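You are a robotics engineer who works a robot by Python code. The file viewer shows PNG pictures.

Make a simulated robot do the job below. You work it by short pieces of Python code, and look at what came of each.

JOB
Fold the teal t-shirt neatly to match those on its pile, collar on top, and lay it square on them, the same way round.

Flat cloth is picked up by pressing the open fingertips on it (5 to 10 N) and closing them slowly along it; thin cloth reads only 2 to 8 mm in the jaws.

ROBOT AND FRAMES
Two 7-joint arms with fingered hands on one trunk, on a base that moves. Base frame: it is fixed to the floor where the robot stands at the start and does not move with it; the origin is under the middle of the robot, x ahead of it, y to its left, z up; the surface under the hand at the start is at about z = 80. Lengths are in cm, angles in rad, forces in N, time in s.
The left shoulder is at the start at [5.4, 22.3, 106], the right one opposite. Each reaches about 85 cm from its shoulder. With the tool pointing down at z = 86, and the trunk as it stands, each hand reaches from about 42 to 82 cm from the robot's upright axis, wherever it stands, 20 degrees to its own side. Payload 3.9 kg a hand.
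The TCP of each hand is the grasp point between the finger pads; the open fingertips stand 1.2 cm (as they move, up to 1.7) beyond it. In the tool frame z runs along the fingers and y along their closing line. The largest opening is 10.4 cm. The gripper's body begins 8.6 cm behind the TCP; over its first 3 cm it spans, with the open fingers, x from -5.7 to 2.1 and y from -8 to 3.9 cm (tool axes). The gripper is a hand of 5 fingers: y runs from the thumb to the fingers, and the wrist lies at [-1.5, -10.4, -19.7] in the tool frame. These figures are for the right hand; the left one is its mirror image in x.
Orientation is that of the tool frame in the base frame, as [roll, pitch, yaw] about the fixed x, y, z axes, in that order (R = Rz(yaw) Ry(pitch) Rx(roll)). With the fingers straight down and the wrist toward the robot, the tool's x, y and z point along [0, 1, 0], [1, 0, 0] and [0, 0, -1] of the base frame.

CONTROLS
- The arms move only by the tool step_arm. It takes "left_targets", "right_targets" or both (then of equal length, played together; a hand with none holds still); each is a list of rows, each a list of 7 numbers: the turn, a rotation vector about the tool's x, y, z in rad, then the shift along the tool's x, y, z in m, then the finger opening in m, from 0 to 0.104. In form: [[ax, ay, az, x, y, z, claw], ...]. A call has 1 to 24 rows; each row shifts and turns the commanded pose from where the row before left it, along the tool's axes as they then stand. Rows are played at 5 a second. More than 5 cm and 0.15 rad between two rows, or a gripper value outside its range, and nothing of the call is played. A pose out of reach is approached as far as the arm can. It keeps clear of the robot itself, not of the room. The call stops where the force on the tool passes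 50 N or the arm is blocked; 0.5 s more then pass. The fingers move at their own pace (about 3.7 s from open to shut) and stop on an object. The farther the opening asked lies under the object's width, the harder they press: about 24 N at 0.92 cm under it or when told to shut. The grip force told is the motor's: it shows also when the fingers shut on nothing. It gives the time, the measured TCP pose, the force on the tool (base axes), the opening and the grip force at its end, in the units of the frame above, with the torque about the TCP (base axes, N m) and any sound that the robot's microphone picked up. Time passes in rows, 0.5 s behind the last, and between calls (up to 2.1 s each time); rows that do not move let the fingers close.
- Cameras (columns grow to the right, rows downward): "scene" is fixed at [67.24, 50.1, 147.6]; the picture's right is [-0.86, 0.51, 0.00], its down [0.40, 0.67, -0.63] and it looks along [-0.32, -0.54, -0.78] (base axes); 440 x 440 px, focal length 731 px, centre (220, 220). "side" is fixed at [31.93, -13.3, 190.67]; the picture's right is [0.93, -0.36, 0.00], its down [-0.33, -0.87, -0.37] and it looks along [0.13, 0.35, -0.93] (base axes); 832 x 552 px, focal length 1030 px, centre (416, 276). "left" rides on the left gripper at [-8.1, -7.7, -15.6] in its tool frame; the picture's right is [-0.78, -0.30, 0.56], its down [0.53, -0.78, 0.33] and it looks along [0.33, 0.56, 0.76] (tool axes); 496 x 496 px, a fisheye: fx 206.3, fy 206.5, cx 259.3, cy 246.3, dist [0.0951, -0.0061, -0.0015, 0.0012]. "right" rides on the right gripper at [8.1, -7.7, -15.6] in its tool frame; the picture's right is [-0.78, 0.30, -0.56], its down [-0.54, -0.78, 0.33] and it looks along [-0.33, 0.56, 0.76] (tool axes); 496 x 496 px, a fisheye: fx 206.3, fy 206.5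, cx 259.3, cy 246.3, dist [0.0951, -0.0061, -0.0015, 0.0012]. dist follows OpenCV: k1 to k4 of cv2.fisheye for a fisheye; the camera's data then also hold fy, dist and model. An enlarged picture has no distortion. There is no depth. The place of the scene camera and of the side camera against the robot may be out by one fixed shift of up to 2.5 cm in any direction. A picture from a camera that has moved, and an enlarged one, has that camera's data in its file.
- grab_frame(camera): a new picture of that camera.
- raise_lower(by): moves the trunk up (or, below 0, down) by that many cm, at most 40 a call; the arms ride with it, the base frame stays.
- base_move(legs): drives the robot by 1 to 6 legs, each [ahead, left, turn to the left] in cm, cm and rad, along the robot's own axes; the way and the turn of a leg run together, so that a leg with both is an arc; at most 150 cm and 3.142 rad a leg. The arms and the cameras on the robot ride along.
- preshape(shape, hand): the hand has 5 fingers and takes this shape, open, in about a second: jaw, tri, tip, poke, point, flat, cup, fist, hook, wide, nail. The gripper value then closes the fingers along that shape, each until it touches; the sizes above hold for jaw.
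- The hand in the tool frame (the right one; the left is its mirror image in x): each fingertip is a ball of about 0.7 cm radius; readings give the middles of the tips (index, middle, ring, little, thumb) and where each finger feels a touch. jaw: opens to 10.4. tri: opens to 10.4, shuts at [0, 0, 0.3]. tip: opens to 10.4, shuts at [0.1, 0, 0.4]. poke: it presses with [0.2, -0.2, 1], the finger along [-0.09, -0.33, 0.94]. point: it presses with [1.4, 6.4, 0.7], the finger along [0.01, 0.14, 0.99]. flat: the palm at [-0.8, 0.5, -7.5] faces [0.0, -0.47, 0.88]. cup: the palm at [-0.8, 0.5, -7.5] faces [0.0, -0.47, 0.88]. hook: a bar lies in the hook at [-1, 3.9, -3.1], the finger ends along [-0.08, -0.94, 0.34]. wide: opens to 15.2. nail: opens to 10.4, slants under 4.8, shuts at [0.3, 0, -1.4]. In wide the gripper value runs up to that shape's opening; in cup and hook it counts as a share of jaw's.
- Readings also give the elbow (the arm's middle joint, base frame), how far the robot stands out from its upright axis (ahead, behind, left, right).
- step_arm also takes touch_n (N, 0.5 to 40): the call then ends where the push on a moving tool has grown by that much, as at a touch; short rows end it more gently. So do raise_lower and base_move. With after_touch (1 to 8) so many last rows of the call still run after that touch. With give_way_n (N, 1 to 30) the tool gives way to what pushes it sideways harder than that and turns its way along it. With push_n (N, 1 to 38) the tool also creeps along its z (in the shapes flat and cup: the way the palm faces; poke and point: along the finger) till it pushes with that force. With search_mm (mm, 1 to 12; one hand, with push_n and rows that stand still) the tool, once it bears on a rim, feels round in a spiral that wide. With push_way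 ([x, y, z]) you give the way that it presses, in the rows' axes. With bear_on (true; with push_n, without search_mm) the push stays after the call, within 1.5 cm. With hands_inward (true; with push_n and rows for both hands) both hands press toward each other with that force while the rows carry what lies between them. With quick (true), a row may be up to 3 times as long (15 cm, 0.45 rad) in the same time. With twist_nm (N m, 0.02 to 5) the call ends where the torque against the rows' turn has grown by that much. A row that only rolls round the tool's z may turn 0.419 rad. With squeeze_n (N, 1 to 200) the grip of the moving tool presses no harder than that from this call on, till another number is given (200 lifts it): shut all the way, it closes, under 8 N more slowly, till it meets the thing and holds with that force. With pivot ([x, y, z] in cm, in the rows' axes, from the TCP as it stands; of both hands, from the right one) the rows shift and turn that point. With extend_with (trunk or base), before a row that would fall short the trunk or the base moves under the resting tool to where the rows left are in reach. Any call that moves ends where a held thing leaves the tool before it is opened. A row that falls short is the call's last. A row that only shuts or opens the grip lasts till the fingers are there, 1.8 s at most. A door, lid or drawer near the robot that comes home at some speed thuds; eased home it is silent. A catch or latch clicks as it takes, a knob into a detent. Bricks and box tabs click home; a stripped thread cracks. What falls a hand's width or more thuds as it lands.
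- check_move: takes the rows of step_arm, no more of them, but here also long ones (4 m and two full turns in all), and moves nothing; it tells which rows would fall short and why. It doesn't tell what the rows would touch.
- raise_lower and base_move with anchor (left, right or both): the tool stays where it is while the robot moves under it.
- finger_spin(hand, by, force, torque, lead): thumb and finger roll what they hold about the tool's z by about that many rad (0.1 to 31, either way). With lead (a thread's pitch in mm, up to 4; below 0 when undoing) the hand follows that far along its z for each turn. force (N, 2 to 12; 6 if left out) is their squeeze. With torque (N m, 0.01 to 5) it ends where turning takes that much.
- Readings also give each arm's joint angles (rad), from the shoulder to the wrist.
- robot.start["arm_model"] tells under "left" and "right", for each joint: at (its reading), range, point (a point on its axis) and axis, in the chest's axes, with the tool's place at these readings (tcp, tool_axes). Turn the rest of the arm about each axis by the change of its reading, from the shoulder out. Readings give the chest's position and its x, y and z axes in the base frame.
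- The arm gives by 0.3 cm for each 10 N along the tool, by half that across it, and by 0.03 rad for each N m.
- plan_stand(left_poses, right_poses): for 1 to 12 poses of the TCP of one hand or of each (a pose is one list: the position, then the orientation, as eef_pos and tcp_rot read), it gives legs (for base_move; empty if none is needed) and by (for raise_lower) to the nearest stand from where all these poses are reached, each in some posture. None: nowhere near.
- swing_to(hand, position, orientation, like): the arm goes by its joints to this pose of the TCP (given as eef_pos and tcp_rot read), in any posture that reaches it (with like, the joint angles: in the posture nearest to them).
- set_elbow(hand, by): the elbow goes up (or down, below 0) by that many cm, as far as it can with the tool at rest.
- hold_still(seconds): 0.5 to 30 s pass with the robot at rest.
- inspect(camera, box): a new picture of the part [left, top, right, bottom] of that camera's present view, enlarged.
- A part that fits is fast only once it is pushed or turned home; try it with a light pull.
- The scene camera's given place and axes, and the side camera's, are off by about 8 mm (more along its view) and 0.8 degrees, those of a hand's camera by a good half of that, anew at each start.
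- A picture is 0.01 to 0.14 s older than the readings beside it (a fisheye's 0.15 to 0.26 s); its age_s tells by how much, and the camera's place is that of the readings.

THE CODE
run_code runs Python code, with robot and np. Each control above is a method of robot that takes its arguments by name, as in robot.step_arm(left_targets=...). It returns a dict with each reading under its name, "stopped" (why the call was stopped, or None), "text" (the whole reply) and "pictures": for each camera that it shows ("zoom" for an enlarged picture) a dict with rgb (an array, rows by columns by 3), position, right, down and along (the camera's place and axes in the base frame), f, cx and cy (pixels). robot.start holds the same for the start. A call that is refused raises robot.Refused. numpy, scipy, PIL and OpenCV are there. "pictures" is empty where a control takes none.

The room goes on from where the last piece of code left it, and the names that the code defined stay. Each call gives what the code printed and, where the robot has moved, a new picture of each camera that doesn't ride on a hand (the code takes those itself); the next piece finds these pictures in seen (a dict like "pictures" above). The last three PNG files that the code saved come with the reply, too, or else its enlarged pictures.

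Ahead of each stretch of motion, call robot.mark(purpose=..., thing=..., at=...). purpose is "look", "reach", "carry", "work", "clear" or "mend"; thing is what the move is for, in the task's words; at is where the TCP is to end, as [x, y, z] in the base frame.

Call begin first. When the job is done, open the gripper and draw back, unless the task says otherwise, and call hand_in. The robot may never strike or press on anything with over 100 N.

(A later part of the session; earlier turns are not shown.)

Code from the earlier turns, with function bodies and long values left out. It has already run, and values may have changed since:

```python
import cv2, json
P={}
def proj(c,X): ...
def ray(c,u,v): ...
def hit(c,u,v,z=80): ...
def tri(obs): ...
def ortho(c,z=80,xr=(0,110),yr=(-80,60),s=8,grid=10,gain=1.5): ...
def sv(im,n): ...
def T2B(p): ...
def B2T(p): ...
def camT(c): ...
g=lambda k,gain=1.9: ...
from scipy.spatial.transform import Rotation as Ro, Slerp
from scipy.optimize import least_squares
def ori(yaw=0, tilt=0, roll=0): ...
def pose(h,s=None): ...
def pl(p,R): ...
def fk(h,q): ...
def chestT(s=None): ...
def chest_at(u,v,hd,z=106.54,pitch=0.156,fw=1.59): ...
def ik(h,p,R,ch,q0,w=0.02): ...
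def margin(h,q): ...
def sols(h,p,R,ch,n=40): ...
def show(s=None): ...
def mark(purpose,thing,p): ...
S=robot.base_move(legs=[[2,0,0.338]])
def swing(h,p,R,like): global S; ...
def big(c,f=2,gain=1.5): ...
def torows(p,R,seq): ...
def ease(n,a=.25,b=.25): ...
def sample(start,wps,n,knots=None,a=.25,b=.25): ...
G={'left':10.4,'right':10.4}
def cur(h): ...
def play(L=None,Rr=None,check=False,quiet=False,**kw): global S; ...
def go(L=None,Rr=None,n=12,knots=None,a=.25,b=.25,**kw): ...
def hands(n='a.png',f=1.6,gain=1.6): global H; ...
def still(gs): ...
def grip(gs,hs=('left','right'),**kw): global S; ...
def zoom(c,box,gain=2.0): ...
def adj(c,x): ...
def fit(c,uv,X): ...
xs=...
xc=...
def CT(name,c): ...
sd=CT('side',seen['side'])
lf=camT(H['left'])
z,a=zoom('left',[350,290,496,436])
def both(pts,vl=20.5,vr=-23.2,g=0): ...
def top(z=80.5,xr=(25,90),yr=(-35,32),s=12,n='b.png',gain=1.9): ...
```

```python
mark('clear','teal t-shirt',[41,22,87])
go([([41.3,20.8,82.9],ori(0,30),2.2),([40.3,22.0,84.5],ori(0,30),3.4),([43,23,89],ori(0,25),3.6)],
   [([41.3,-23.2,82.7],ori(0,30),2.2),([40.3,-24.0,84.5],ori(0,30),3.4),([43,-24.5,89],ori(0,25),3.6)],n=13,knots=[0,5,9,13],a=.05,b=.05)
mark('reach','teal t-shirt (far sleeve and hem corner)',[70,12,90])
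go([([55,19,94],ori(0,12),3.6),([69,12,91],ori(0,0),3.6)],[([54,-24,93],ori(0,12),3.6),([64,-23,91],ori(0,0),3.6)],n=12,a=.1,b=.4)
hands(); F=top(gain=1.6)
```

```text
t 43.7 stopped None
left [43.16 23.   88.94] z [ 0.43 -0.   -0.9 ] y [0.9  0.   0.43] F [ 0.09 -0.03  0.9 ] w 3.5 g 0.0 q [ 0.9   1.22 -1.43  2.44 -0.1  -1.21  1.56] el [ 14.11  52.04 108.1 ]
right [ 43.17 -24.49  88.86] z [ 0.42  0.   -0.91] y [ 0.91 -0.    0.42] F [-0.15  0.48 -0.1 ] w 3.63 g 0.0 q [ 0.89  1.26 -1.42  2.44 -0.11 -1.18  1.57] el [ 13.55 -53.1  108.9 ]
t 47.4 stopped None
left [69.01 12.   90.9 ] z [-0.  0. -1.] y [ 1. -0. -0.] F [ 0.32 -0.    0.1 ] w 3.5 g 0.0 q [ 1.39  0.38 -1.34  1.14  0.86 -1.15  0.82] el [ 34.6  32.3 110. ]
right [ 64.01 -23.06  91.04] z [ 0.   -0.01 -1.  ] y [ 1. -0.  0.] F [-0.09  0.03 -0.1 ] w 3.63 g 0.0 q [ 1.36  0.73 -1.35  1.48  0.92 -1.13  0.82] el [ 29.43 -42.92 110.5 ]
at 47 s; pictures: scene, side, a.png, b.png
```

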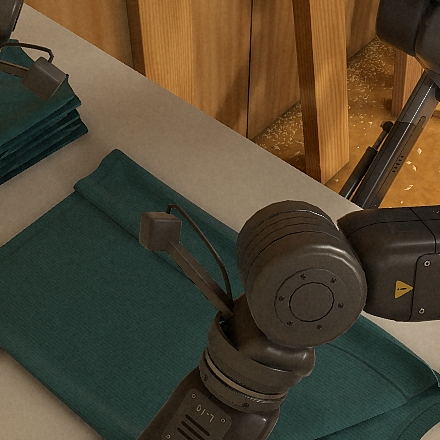

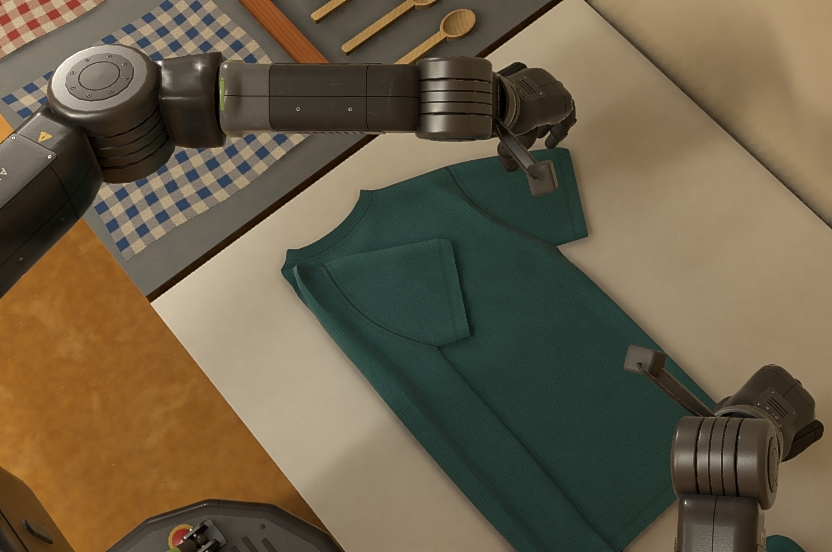

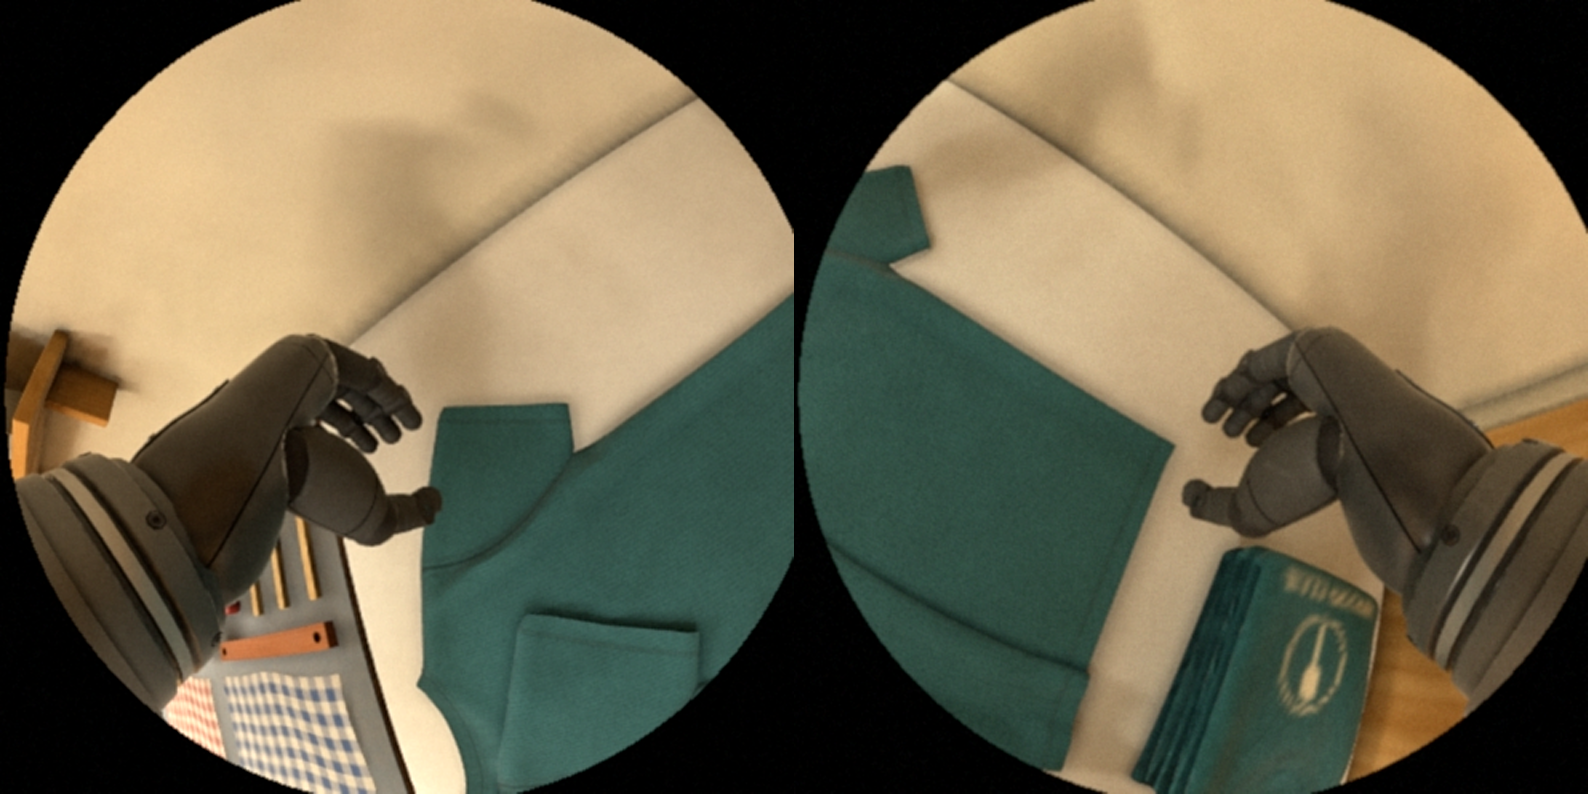

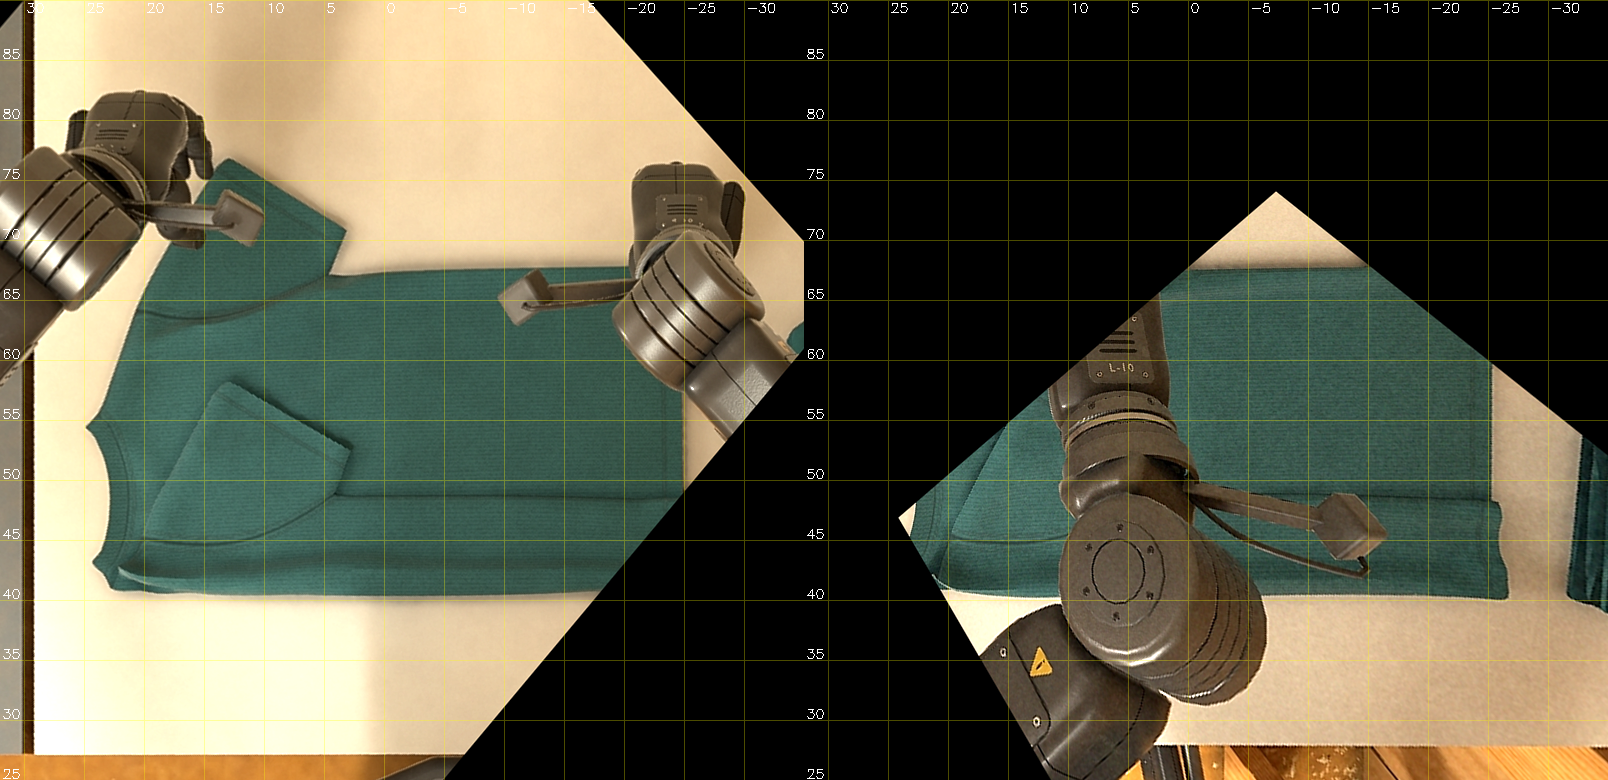

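```python
z,a=zoom('side',[260,180,440,330],2.2); sv(a,'a.png')
z,a=zoom('scene',[50,130,160,240],2.6); sv(cv2.resize(a,None,fx=1.6,fy=1.6,interpolation=cv2.INTER_CUBIC),'c.png')
sv(np.hstack([ortho(camT(H['left']),z=80.6,xr=(38,82),yr=(-5,28),s=18,grid=5,gain=2),ortho(camT(H['right']),z=80.6,xr=(38,82),yr=(-35,-2),s=18,grid=5,gain=2)]),'b.png')
```

```text
at 47 s; pictures: a.png, c.png, b.png
```

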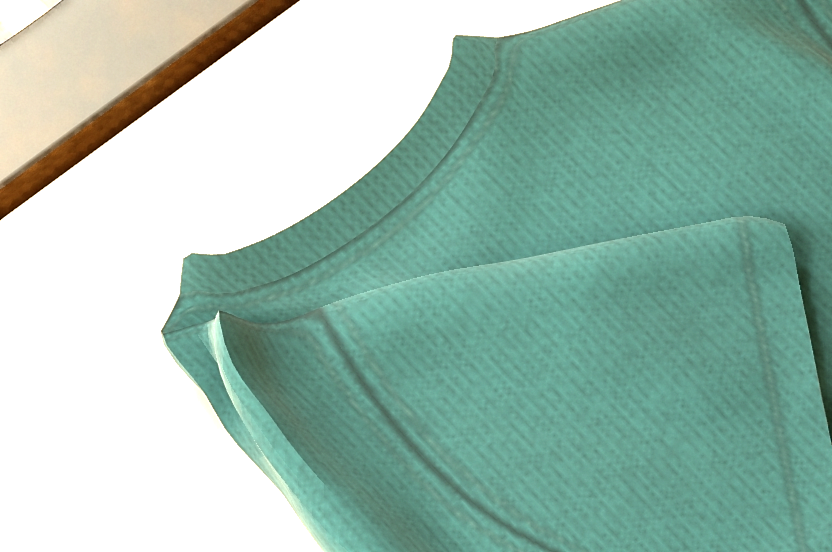

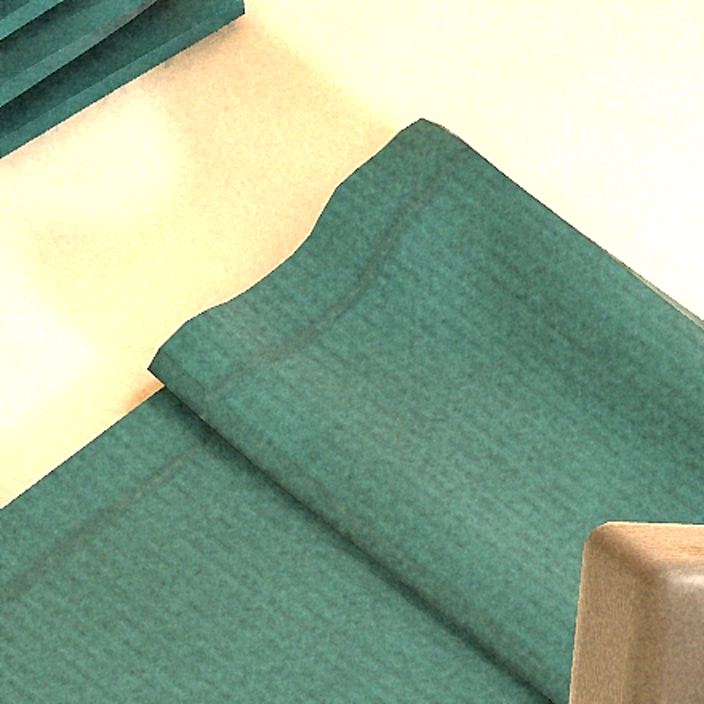

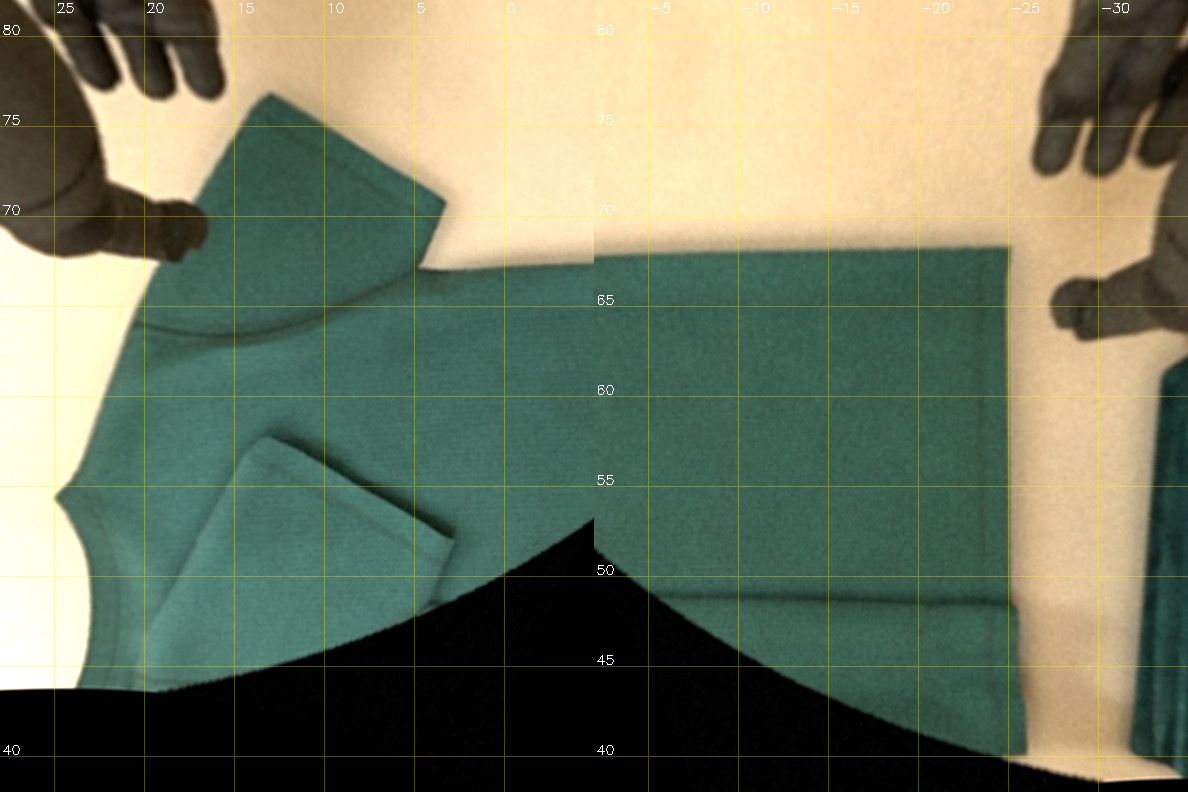

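```python
mark('reach','teal t-shirt (far cuff and hem corner)',[72.6,11.2,81.3])
go([([72.3,11.3,85.5],ori(),3.8),([72.6,11.2,82.2],ori(),3.8)],[([64.7,-23,85.5],ori(),3.8),([64.8,-23,82.2],ori(),3.8)],n=9)
grip([3.8]*5,push_n=7)
hands()
```

```text
t 49.7 stopped None
left [72.57 11.14 82.2 ] z [-0.  0. -1.] y [ 1. -0. -0.] F [ 0.   0.  -0.3] w 3.72 g 0.1 q [ 1.29  0.18 -1.34  0.73  0.84 -0.91  0.68] el [ 35.11  26.09 106.6 ]
right [ 64.79 -22.89  82.18] z [-0.01  0.   -1.  ] y [ 1.   -0.   -0.01] F [-0.03 -0.09  0.  ] w 3.85 g 0.2 q [ 1.23  0.67 -1.4   1.34  0.83 -0.96  0.84] el [ 29.48 -41.24 106.8 ]
t 51.4 stopped None
left [72.64 11.16 81.36] z [ 0.01 -0.   -1.  ] y [ 1.   -0.    0.01] F [-0.22  0.6   6.3 ] w 3.85 g 0.0 q [ 1.28  0.17 -1.33  0.69  0.83 -0.88  0.68] el [ 35.07  25.68 106.1 ]
right [ 64.84 -22.9   81.34] z [-0.  0. -1.] y [ 1. -0. -0.] F [-0.42 -1.23  7.9 ] w 3.72 g 0.1 q [ 1.21  0.66 -1.4   1.31  0.81 -0.94  0.85] el [ 29.45 -41.02 106.3 ]
at 51 s; pictures: scene, side, a.png
```

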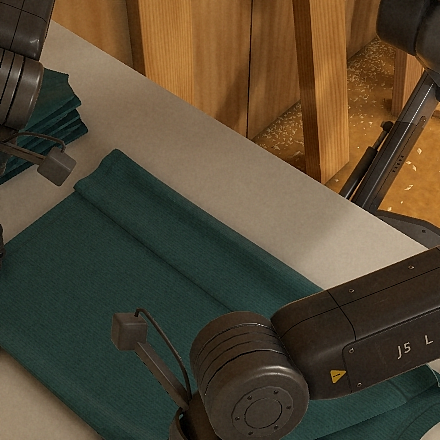

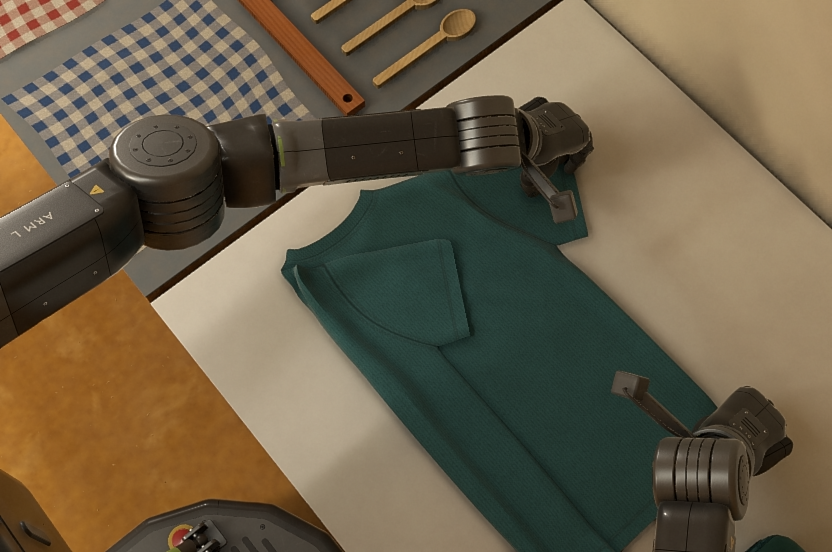

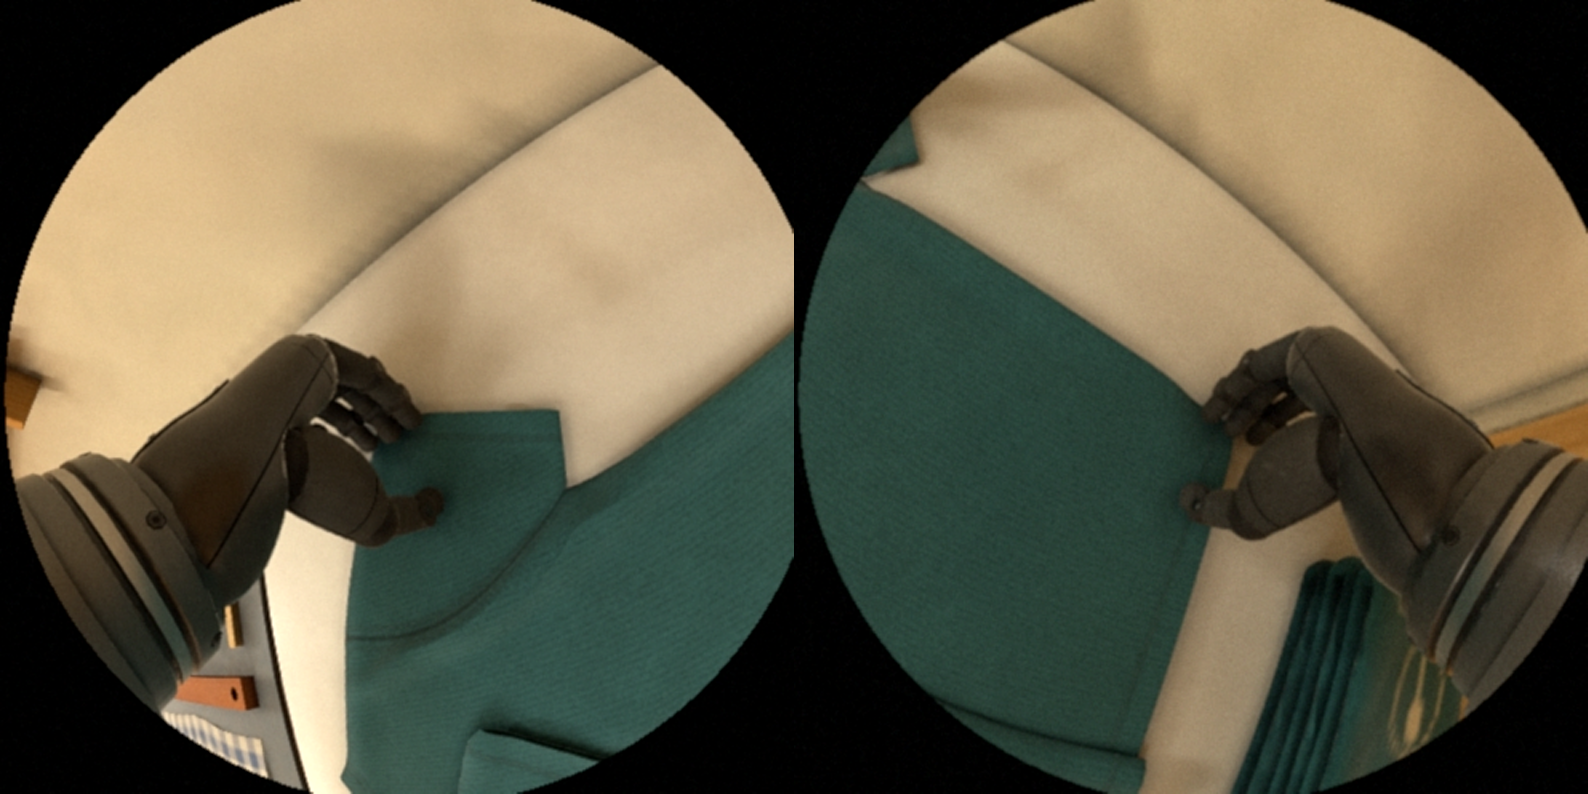

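```python
def pinch(g0,dy=None,n=11,hs=('left','right'),push=7,sq=16):
    global S
    dy=dy or {h:0 for h in hs}
    rows={h+'_targets':[[0,0,0,0,dy[h]/100/n,0,float(g)/100] for g in np.linspace(g0,0,n+1)[1:]]+still([0,0]) for h in hs}
    S=robot.step_arm(**rows,push_n=push,squeeze_n=sq)
    for h in hs: G[h]=0
    show(); print(S['left_fingertips'],S['right_fingertips'])
mark('work','teal t-shirt (fold the second side in)',[50,11.2,83.8])
pinch(3.8,{'left':-1.7,'right':-1.7})
hands()
```

```text
t 54.5 stopped None
left [71.17 11.09 81.34] z [ 0.01 -0.01 -1.  ] y [ 1.   -0.    0.01] F [ 2.75 -0.31  8.4 ] w 0.66 g 15.9 q [ 1.25  0.23 -1.34  0.85  0.78 -0.92  0.76] el [ 34.55  27.86 105.6 ]
right [ 63.3  -22.82  81.25] z [ 0.  0. -1.] y [ 1. -0.  0.] F [1.59 0.93 7.  ] w 0.86 g 15.9 q [ 1.19  0.7  -1.39  1.4   0.78 -0.95  0.89] el [ 28.55 -42.09 106.1 ]
[[-0.64, 1.07, 0.4], [1.1, 0.78, 0.29], [2.79, 0.61, 0.09], [4.1, 0.65, -1.2], [-0.09, -0.18, -0.07]] [[0.53, 1.11, 0.35], [-1.1, 0.98, 0.3], [-2.69, 0.67, -0.01], [-4.33, 0.97, -1.24], [0.25, -0.26, -0.03]]
at 55 s; pictures: scene, side, a.png
```

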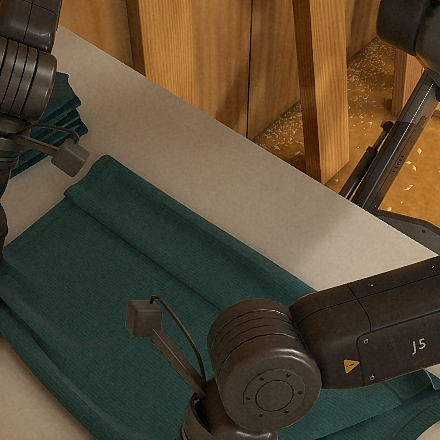

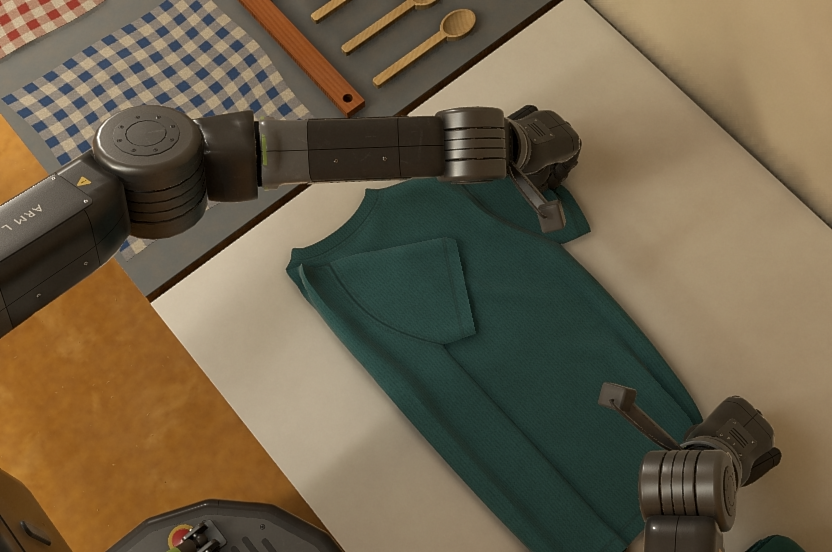

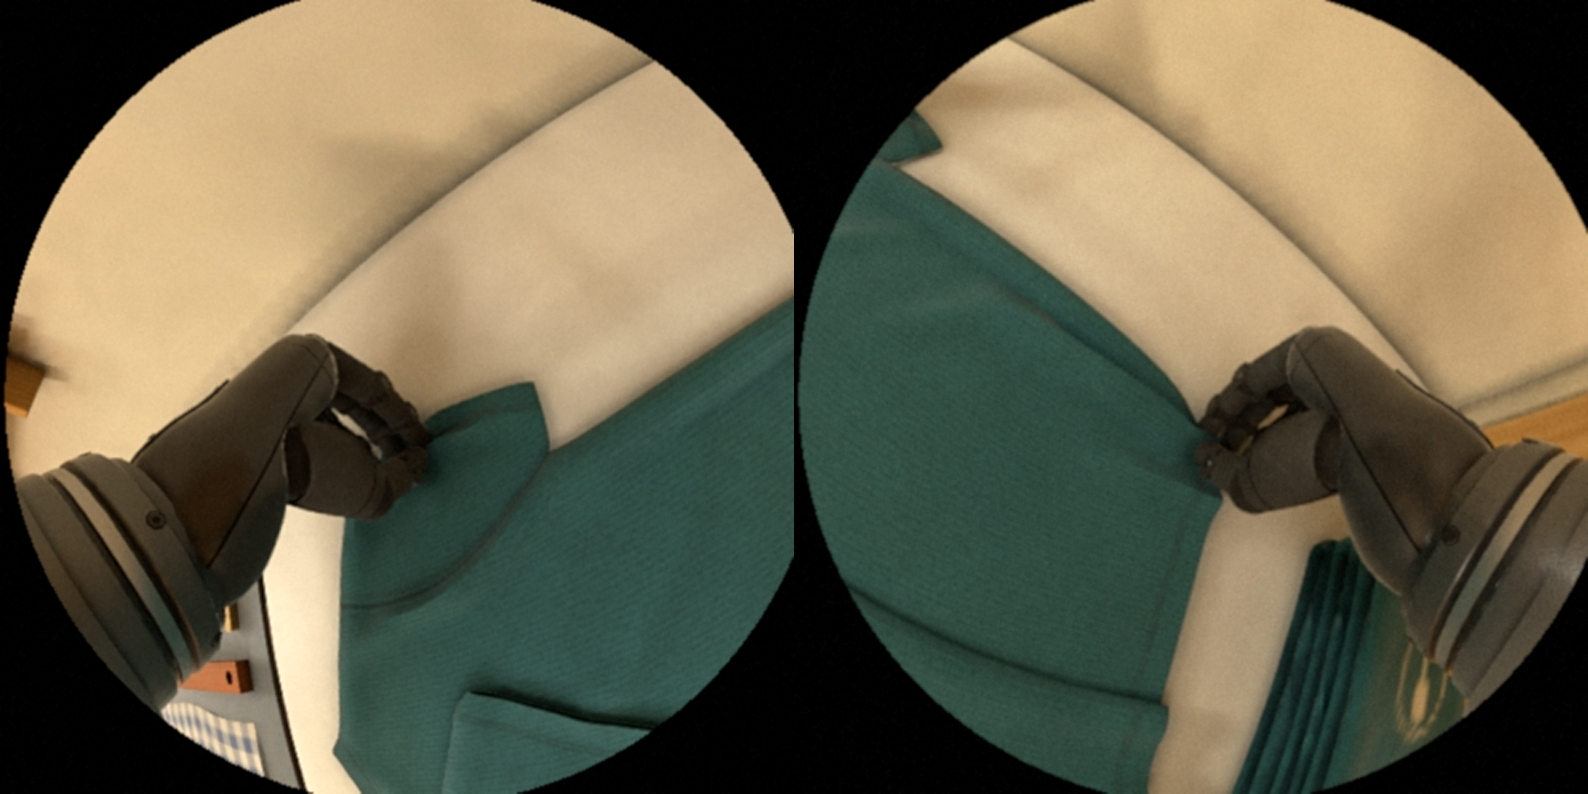

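```python
tl=[0,0,5,15,25,30]
Lp=[(70.0,85.5),(66.2,89.4),(61.1,90.8),(56,89.5),(52.3,86.6),(50.4,84.2)]
Rp=[(63.3,82.8),(62.7,84.1),(61.6,84.8),(60.4,84.7),(59.4,84.1),(58.6,83.3)]
go([([u,11.2,z],ori(0,t),0) for (u,z),t in zip(Lp,tl)],[([u,-23.0,z],ori(0,t),0) for (u,z),t in zip(Rp,tl)],n=22,knots=[0,4.4,9.8,15,20.3,25,28.5])
hands(); F=top(z=81,gain=1.6,xr=(30,75))
```

```text
t 59.3 stopped None
left [50.17 11.27 83.81] z [ 0.49  0.   -0.87] y [ 0.87 -0.    0.49] F [ 0.41 -0.04  0.8 ] w 0.59 g 15.8 q [ 0.94  0.71 -1.54  2.08 -0.25 -1.37  1.59] el [ 24.48  41.91 100.3 ]
right [ 58.42 -23.09  82.78] z [ 0.5   0.   -0.87] y [0.87 0.   0.5 ] F [0.25 0.12 0.3 ] w 0.4 g 15.8 q [ 0.86  0.91 -1.31  1.84 -0.18 -0.9   1.52] el [ 20.57 -47.16 102.1 ]
at 59 s; pictures: scene, side, a.png, b.png
```

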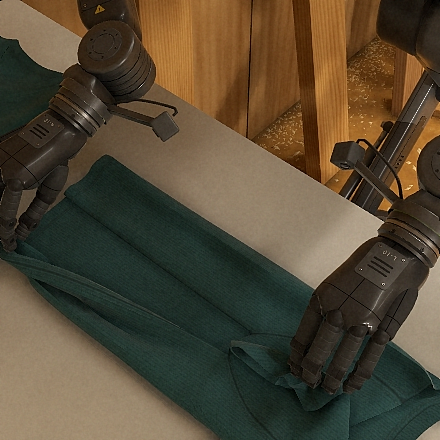

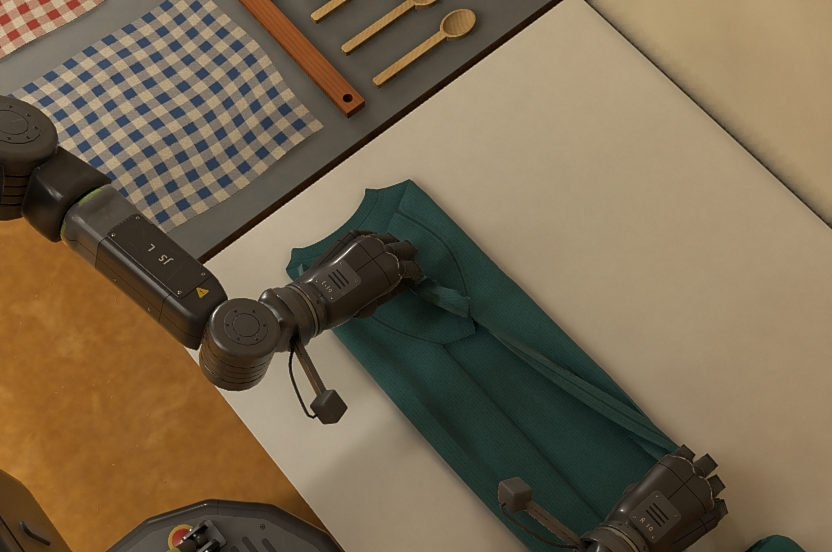

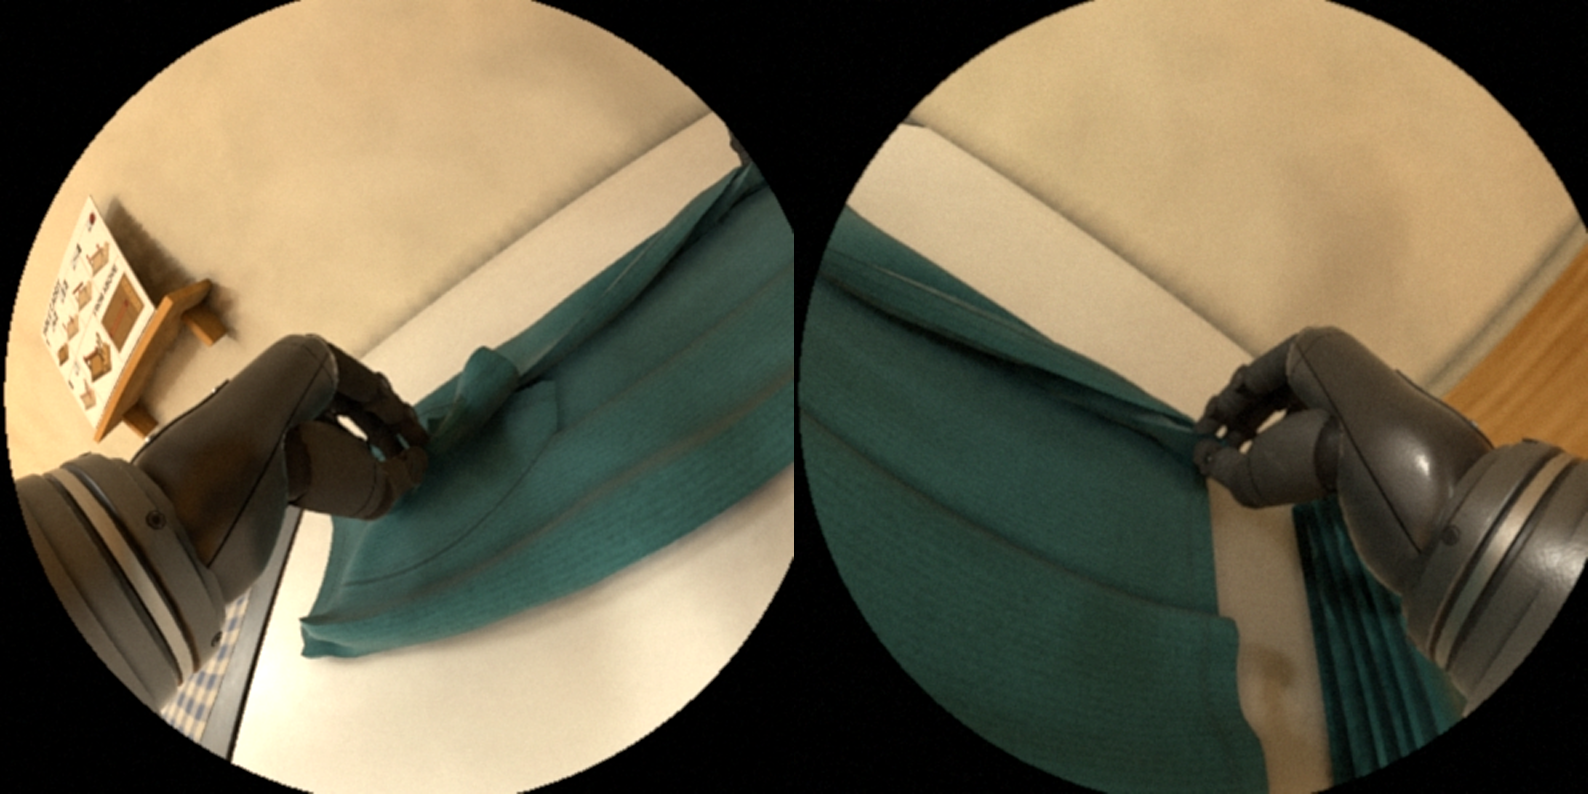

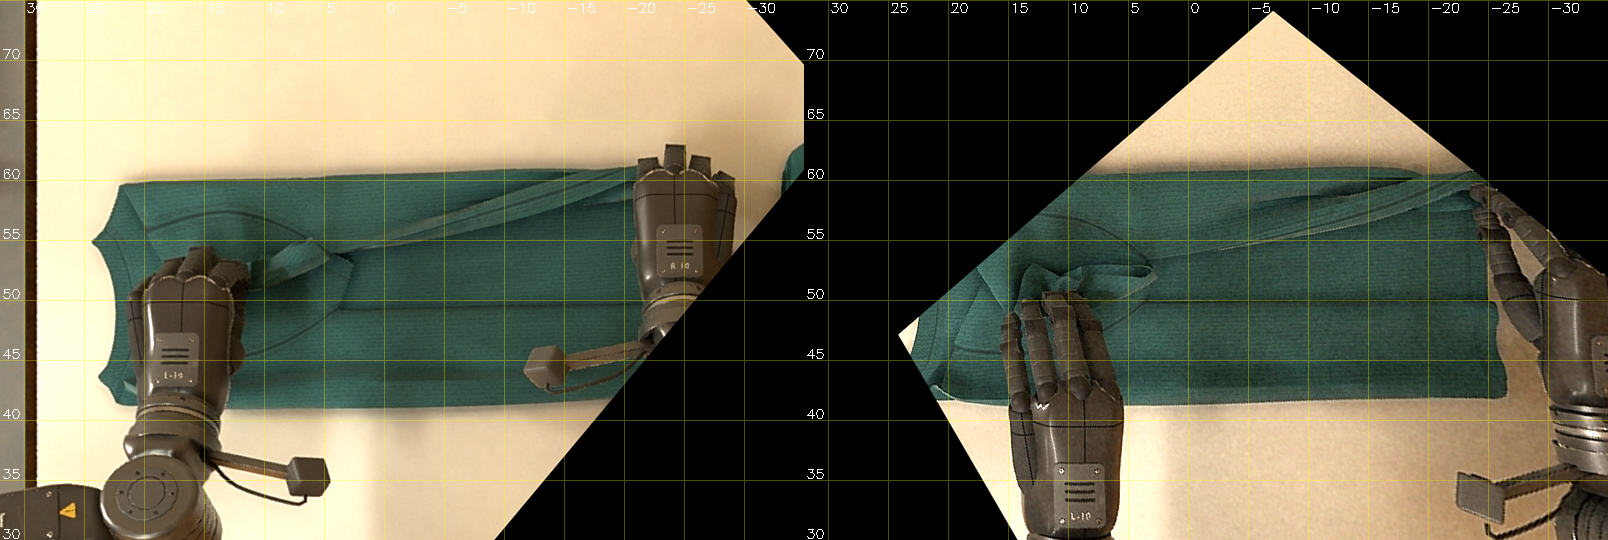

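```python
_,a=zoom('scene',[0,190,140,330],2.8); _,b=zoom('scene',[215,280,375,440],2.8)
sv(cv2.resize(np.hstack([a,b]),None,fx=1.7,fy=1.7,interpolation=cv2.INTER_CUBIC),'a.png')
_,a=zoom('left',[225,190,365,330],3); _,b=zoom('right',[170,205,300,335],3)
sv(cv2.resize(np.hstack([a,b]),None,fx=1.5,fy=1.5,interpolation=cv2.INTER_CUBIC),'b.png')
_,a=zoom('side',[390,240,720,480],2.4); sv(a,'c.png')
```

```text
at 59 s; pictures: a.png, b.png, c.png
```

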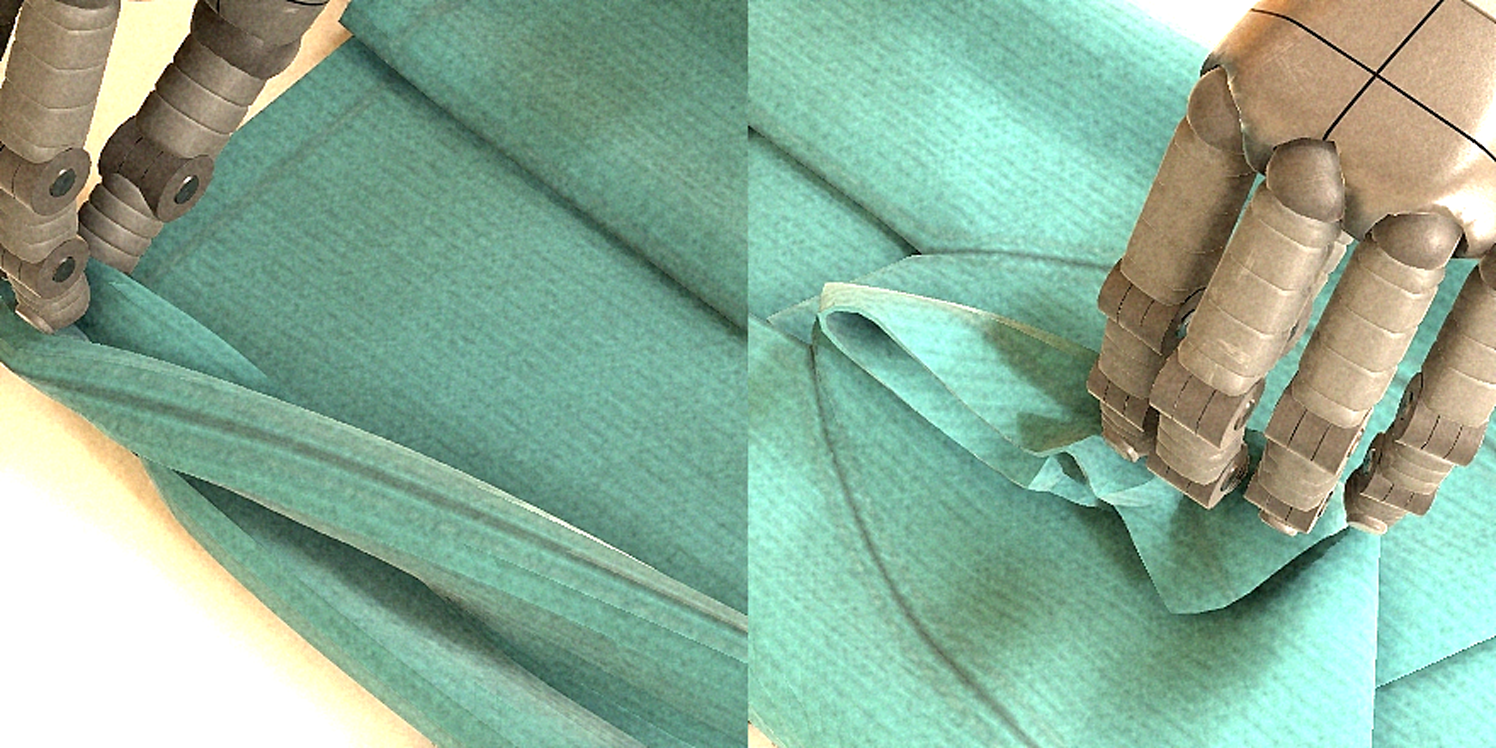

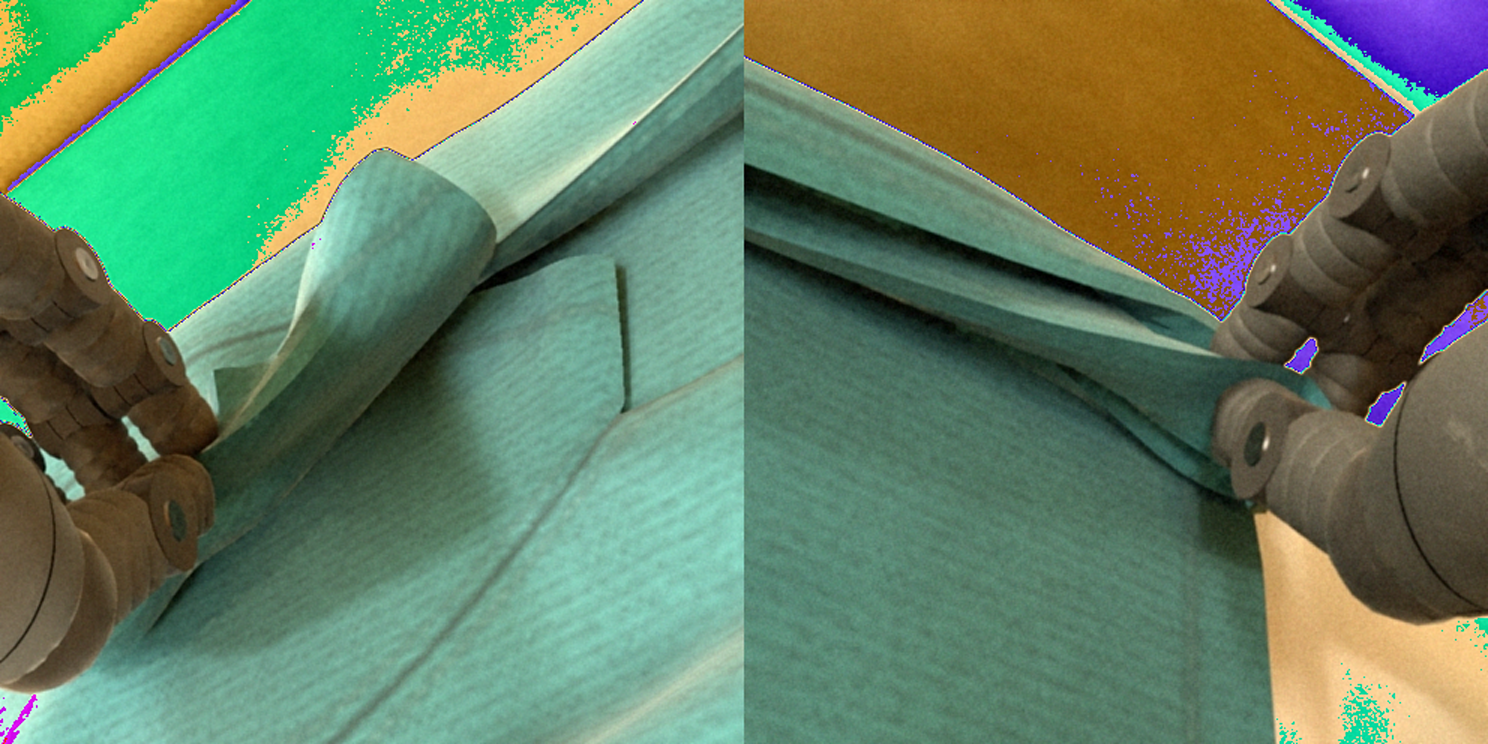

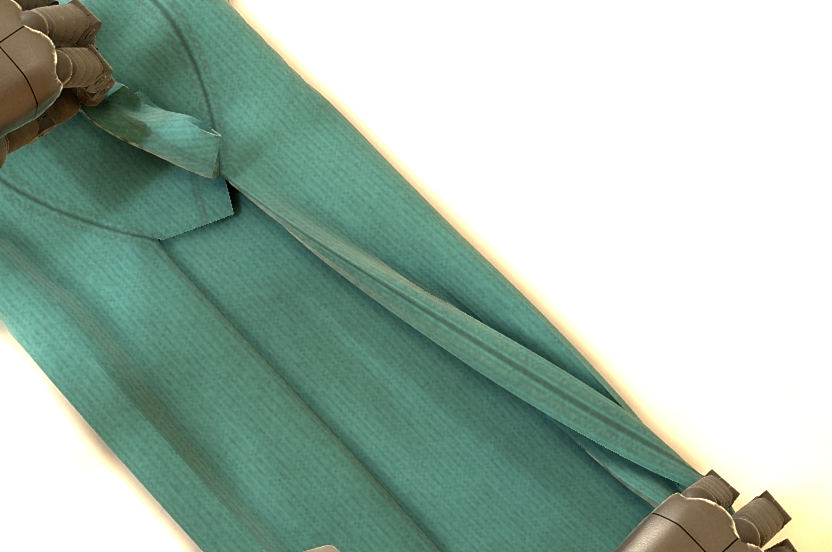

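```python
def zoom(c,box,gain=2.0):
    z=robot.inspect(camera=c,box=box)['pictures']['zoom']; return z,np.clip(z['rgb']*float(gain),0,255).astype(np.uint8)
mark('clear','teal t-shirt',[49,13,91])
go([([51.5,11.2,84.0],ori(0,30),0),([50.3,11.2,84.5],ori(0,30),2.4),([48.5,11.5,86.5],ori(0,28),3.0),([49,14,92],ori(0,20),3.2)],
   [([57.9,-23.1,82.9],ori(0,30),0),([56.8,-23.1,83.1],ori(0,30),2.2),([55,-23.3,85],ori(0,28),2.8),([55,-24,91],ori(0,20),3.2)],n=16,knots=[0,3,8,12,16],a=.05,b=.1)
hands(); F=top(z=81,gain=1.6,xr=(30,75))
```

```text
t 63.3 stopped None
left [48.9  14.01 92.02] z [ 0.35  0.   -0.94] y [ 0.94 -0.    0.35] F [ 0.06 -0.13  0.5 ] w 3.01 g 0.0 q [ 1.1   0.83 -1.37  2.27  0.21 -1.46  1.4 ] el [ 24.86  44.85 105.4 ]
right [ 54.95 -23.9   91.1 ] z [ 0.34 -0.   -0.94] y [ 0.94 -0.    0.34] F [-0.06  0.13  0.  ] w 3.1 g 0.0 q [ 1.08  1.04 -1.28  2.07  0.33 -1.08  1.26] el [ 20.41 -49.76 107.7 ]
at 63 s; pictures: scene, side, a.png, b.png
```

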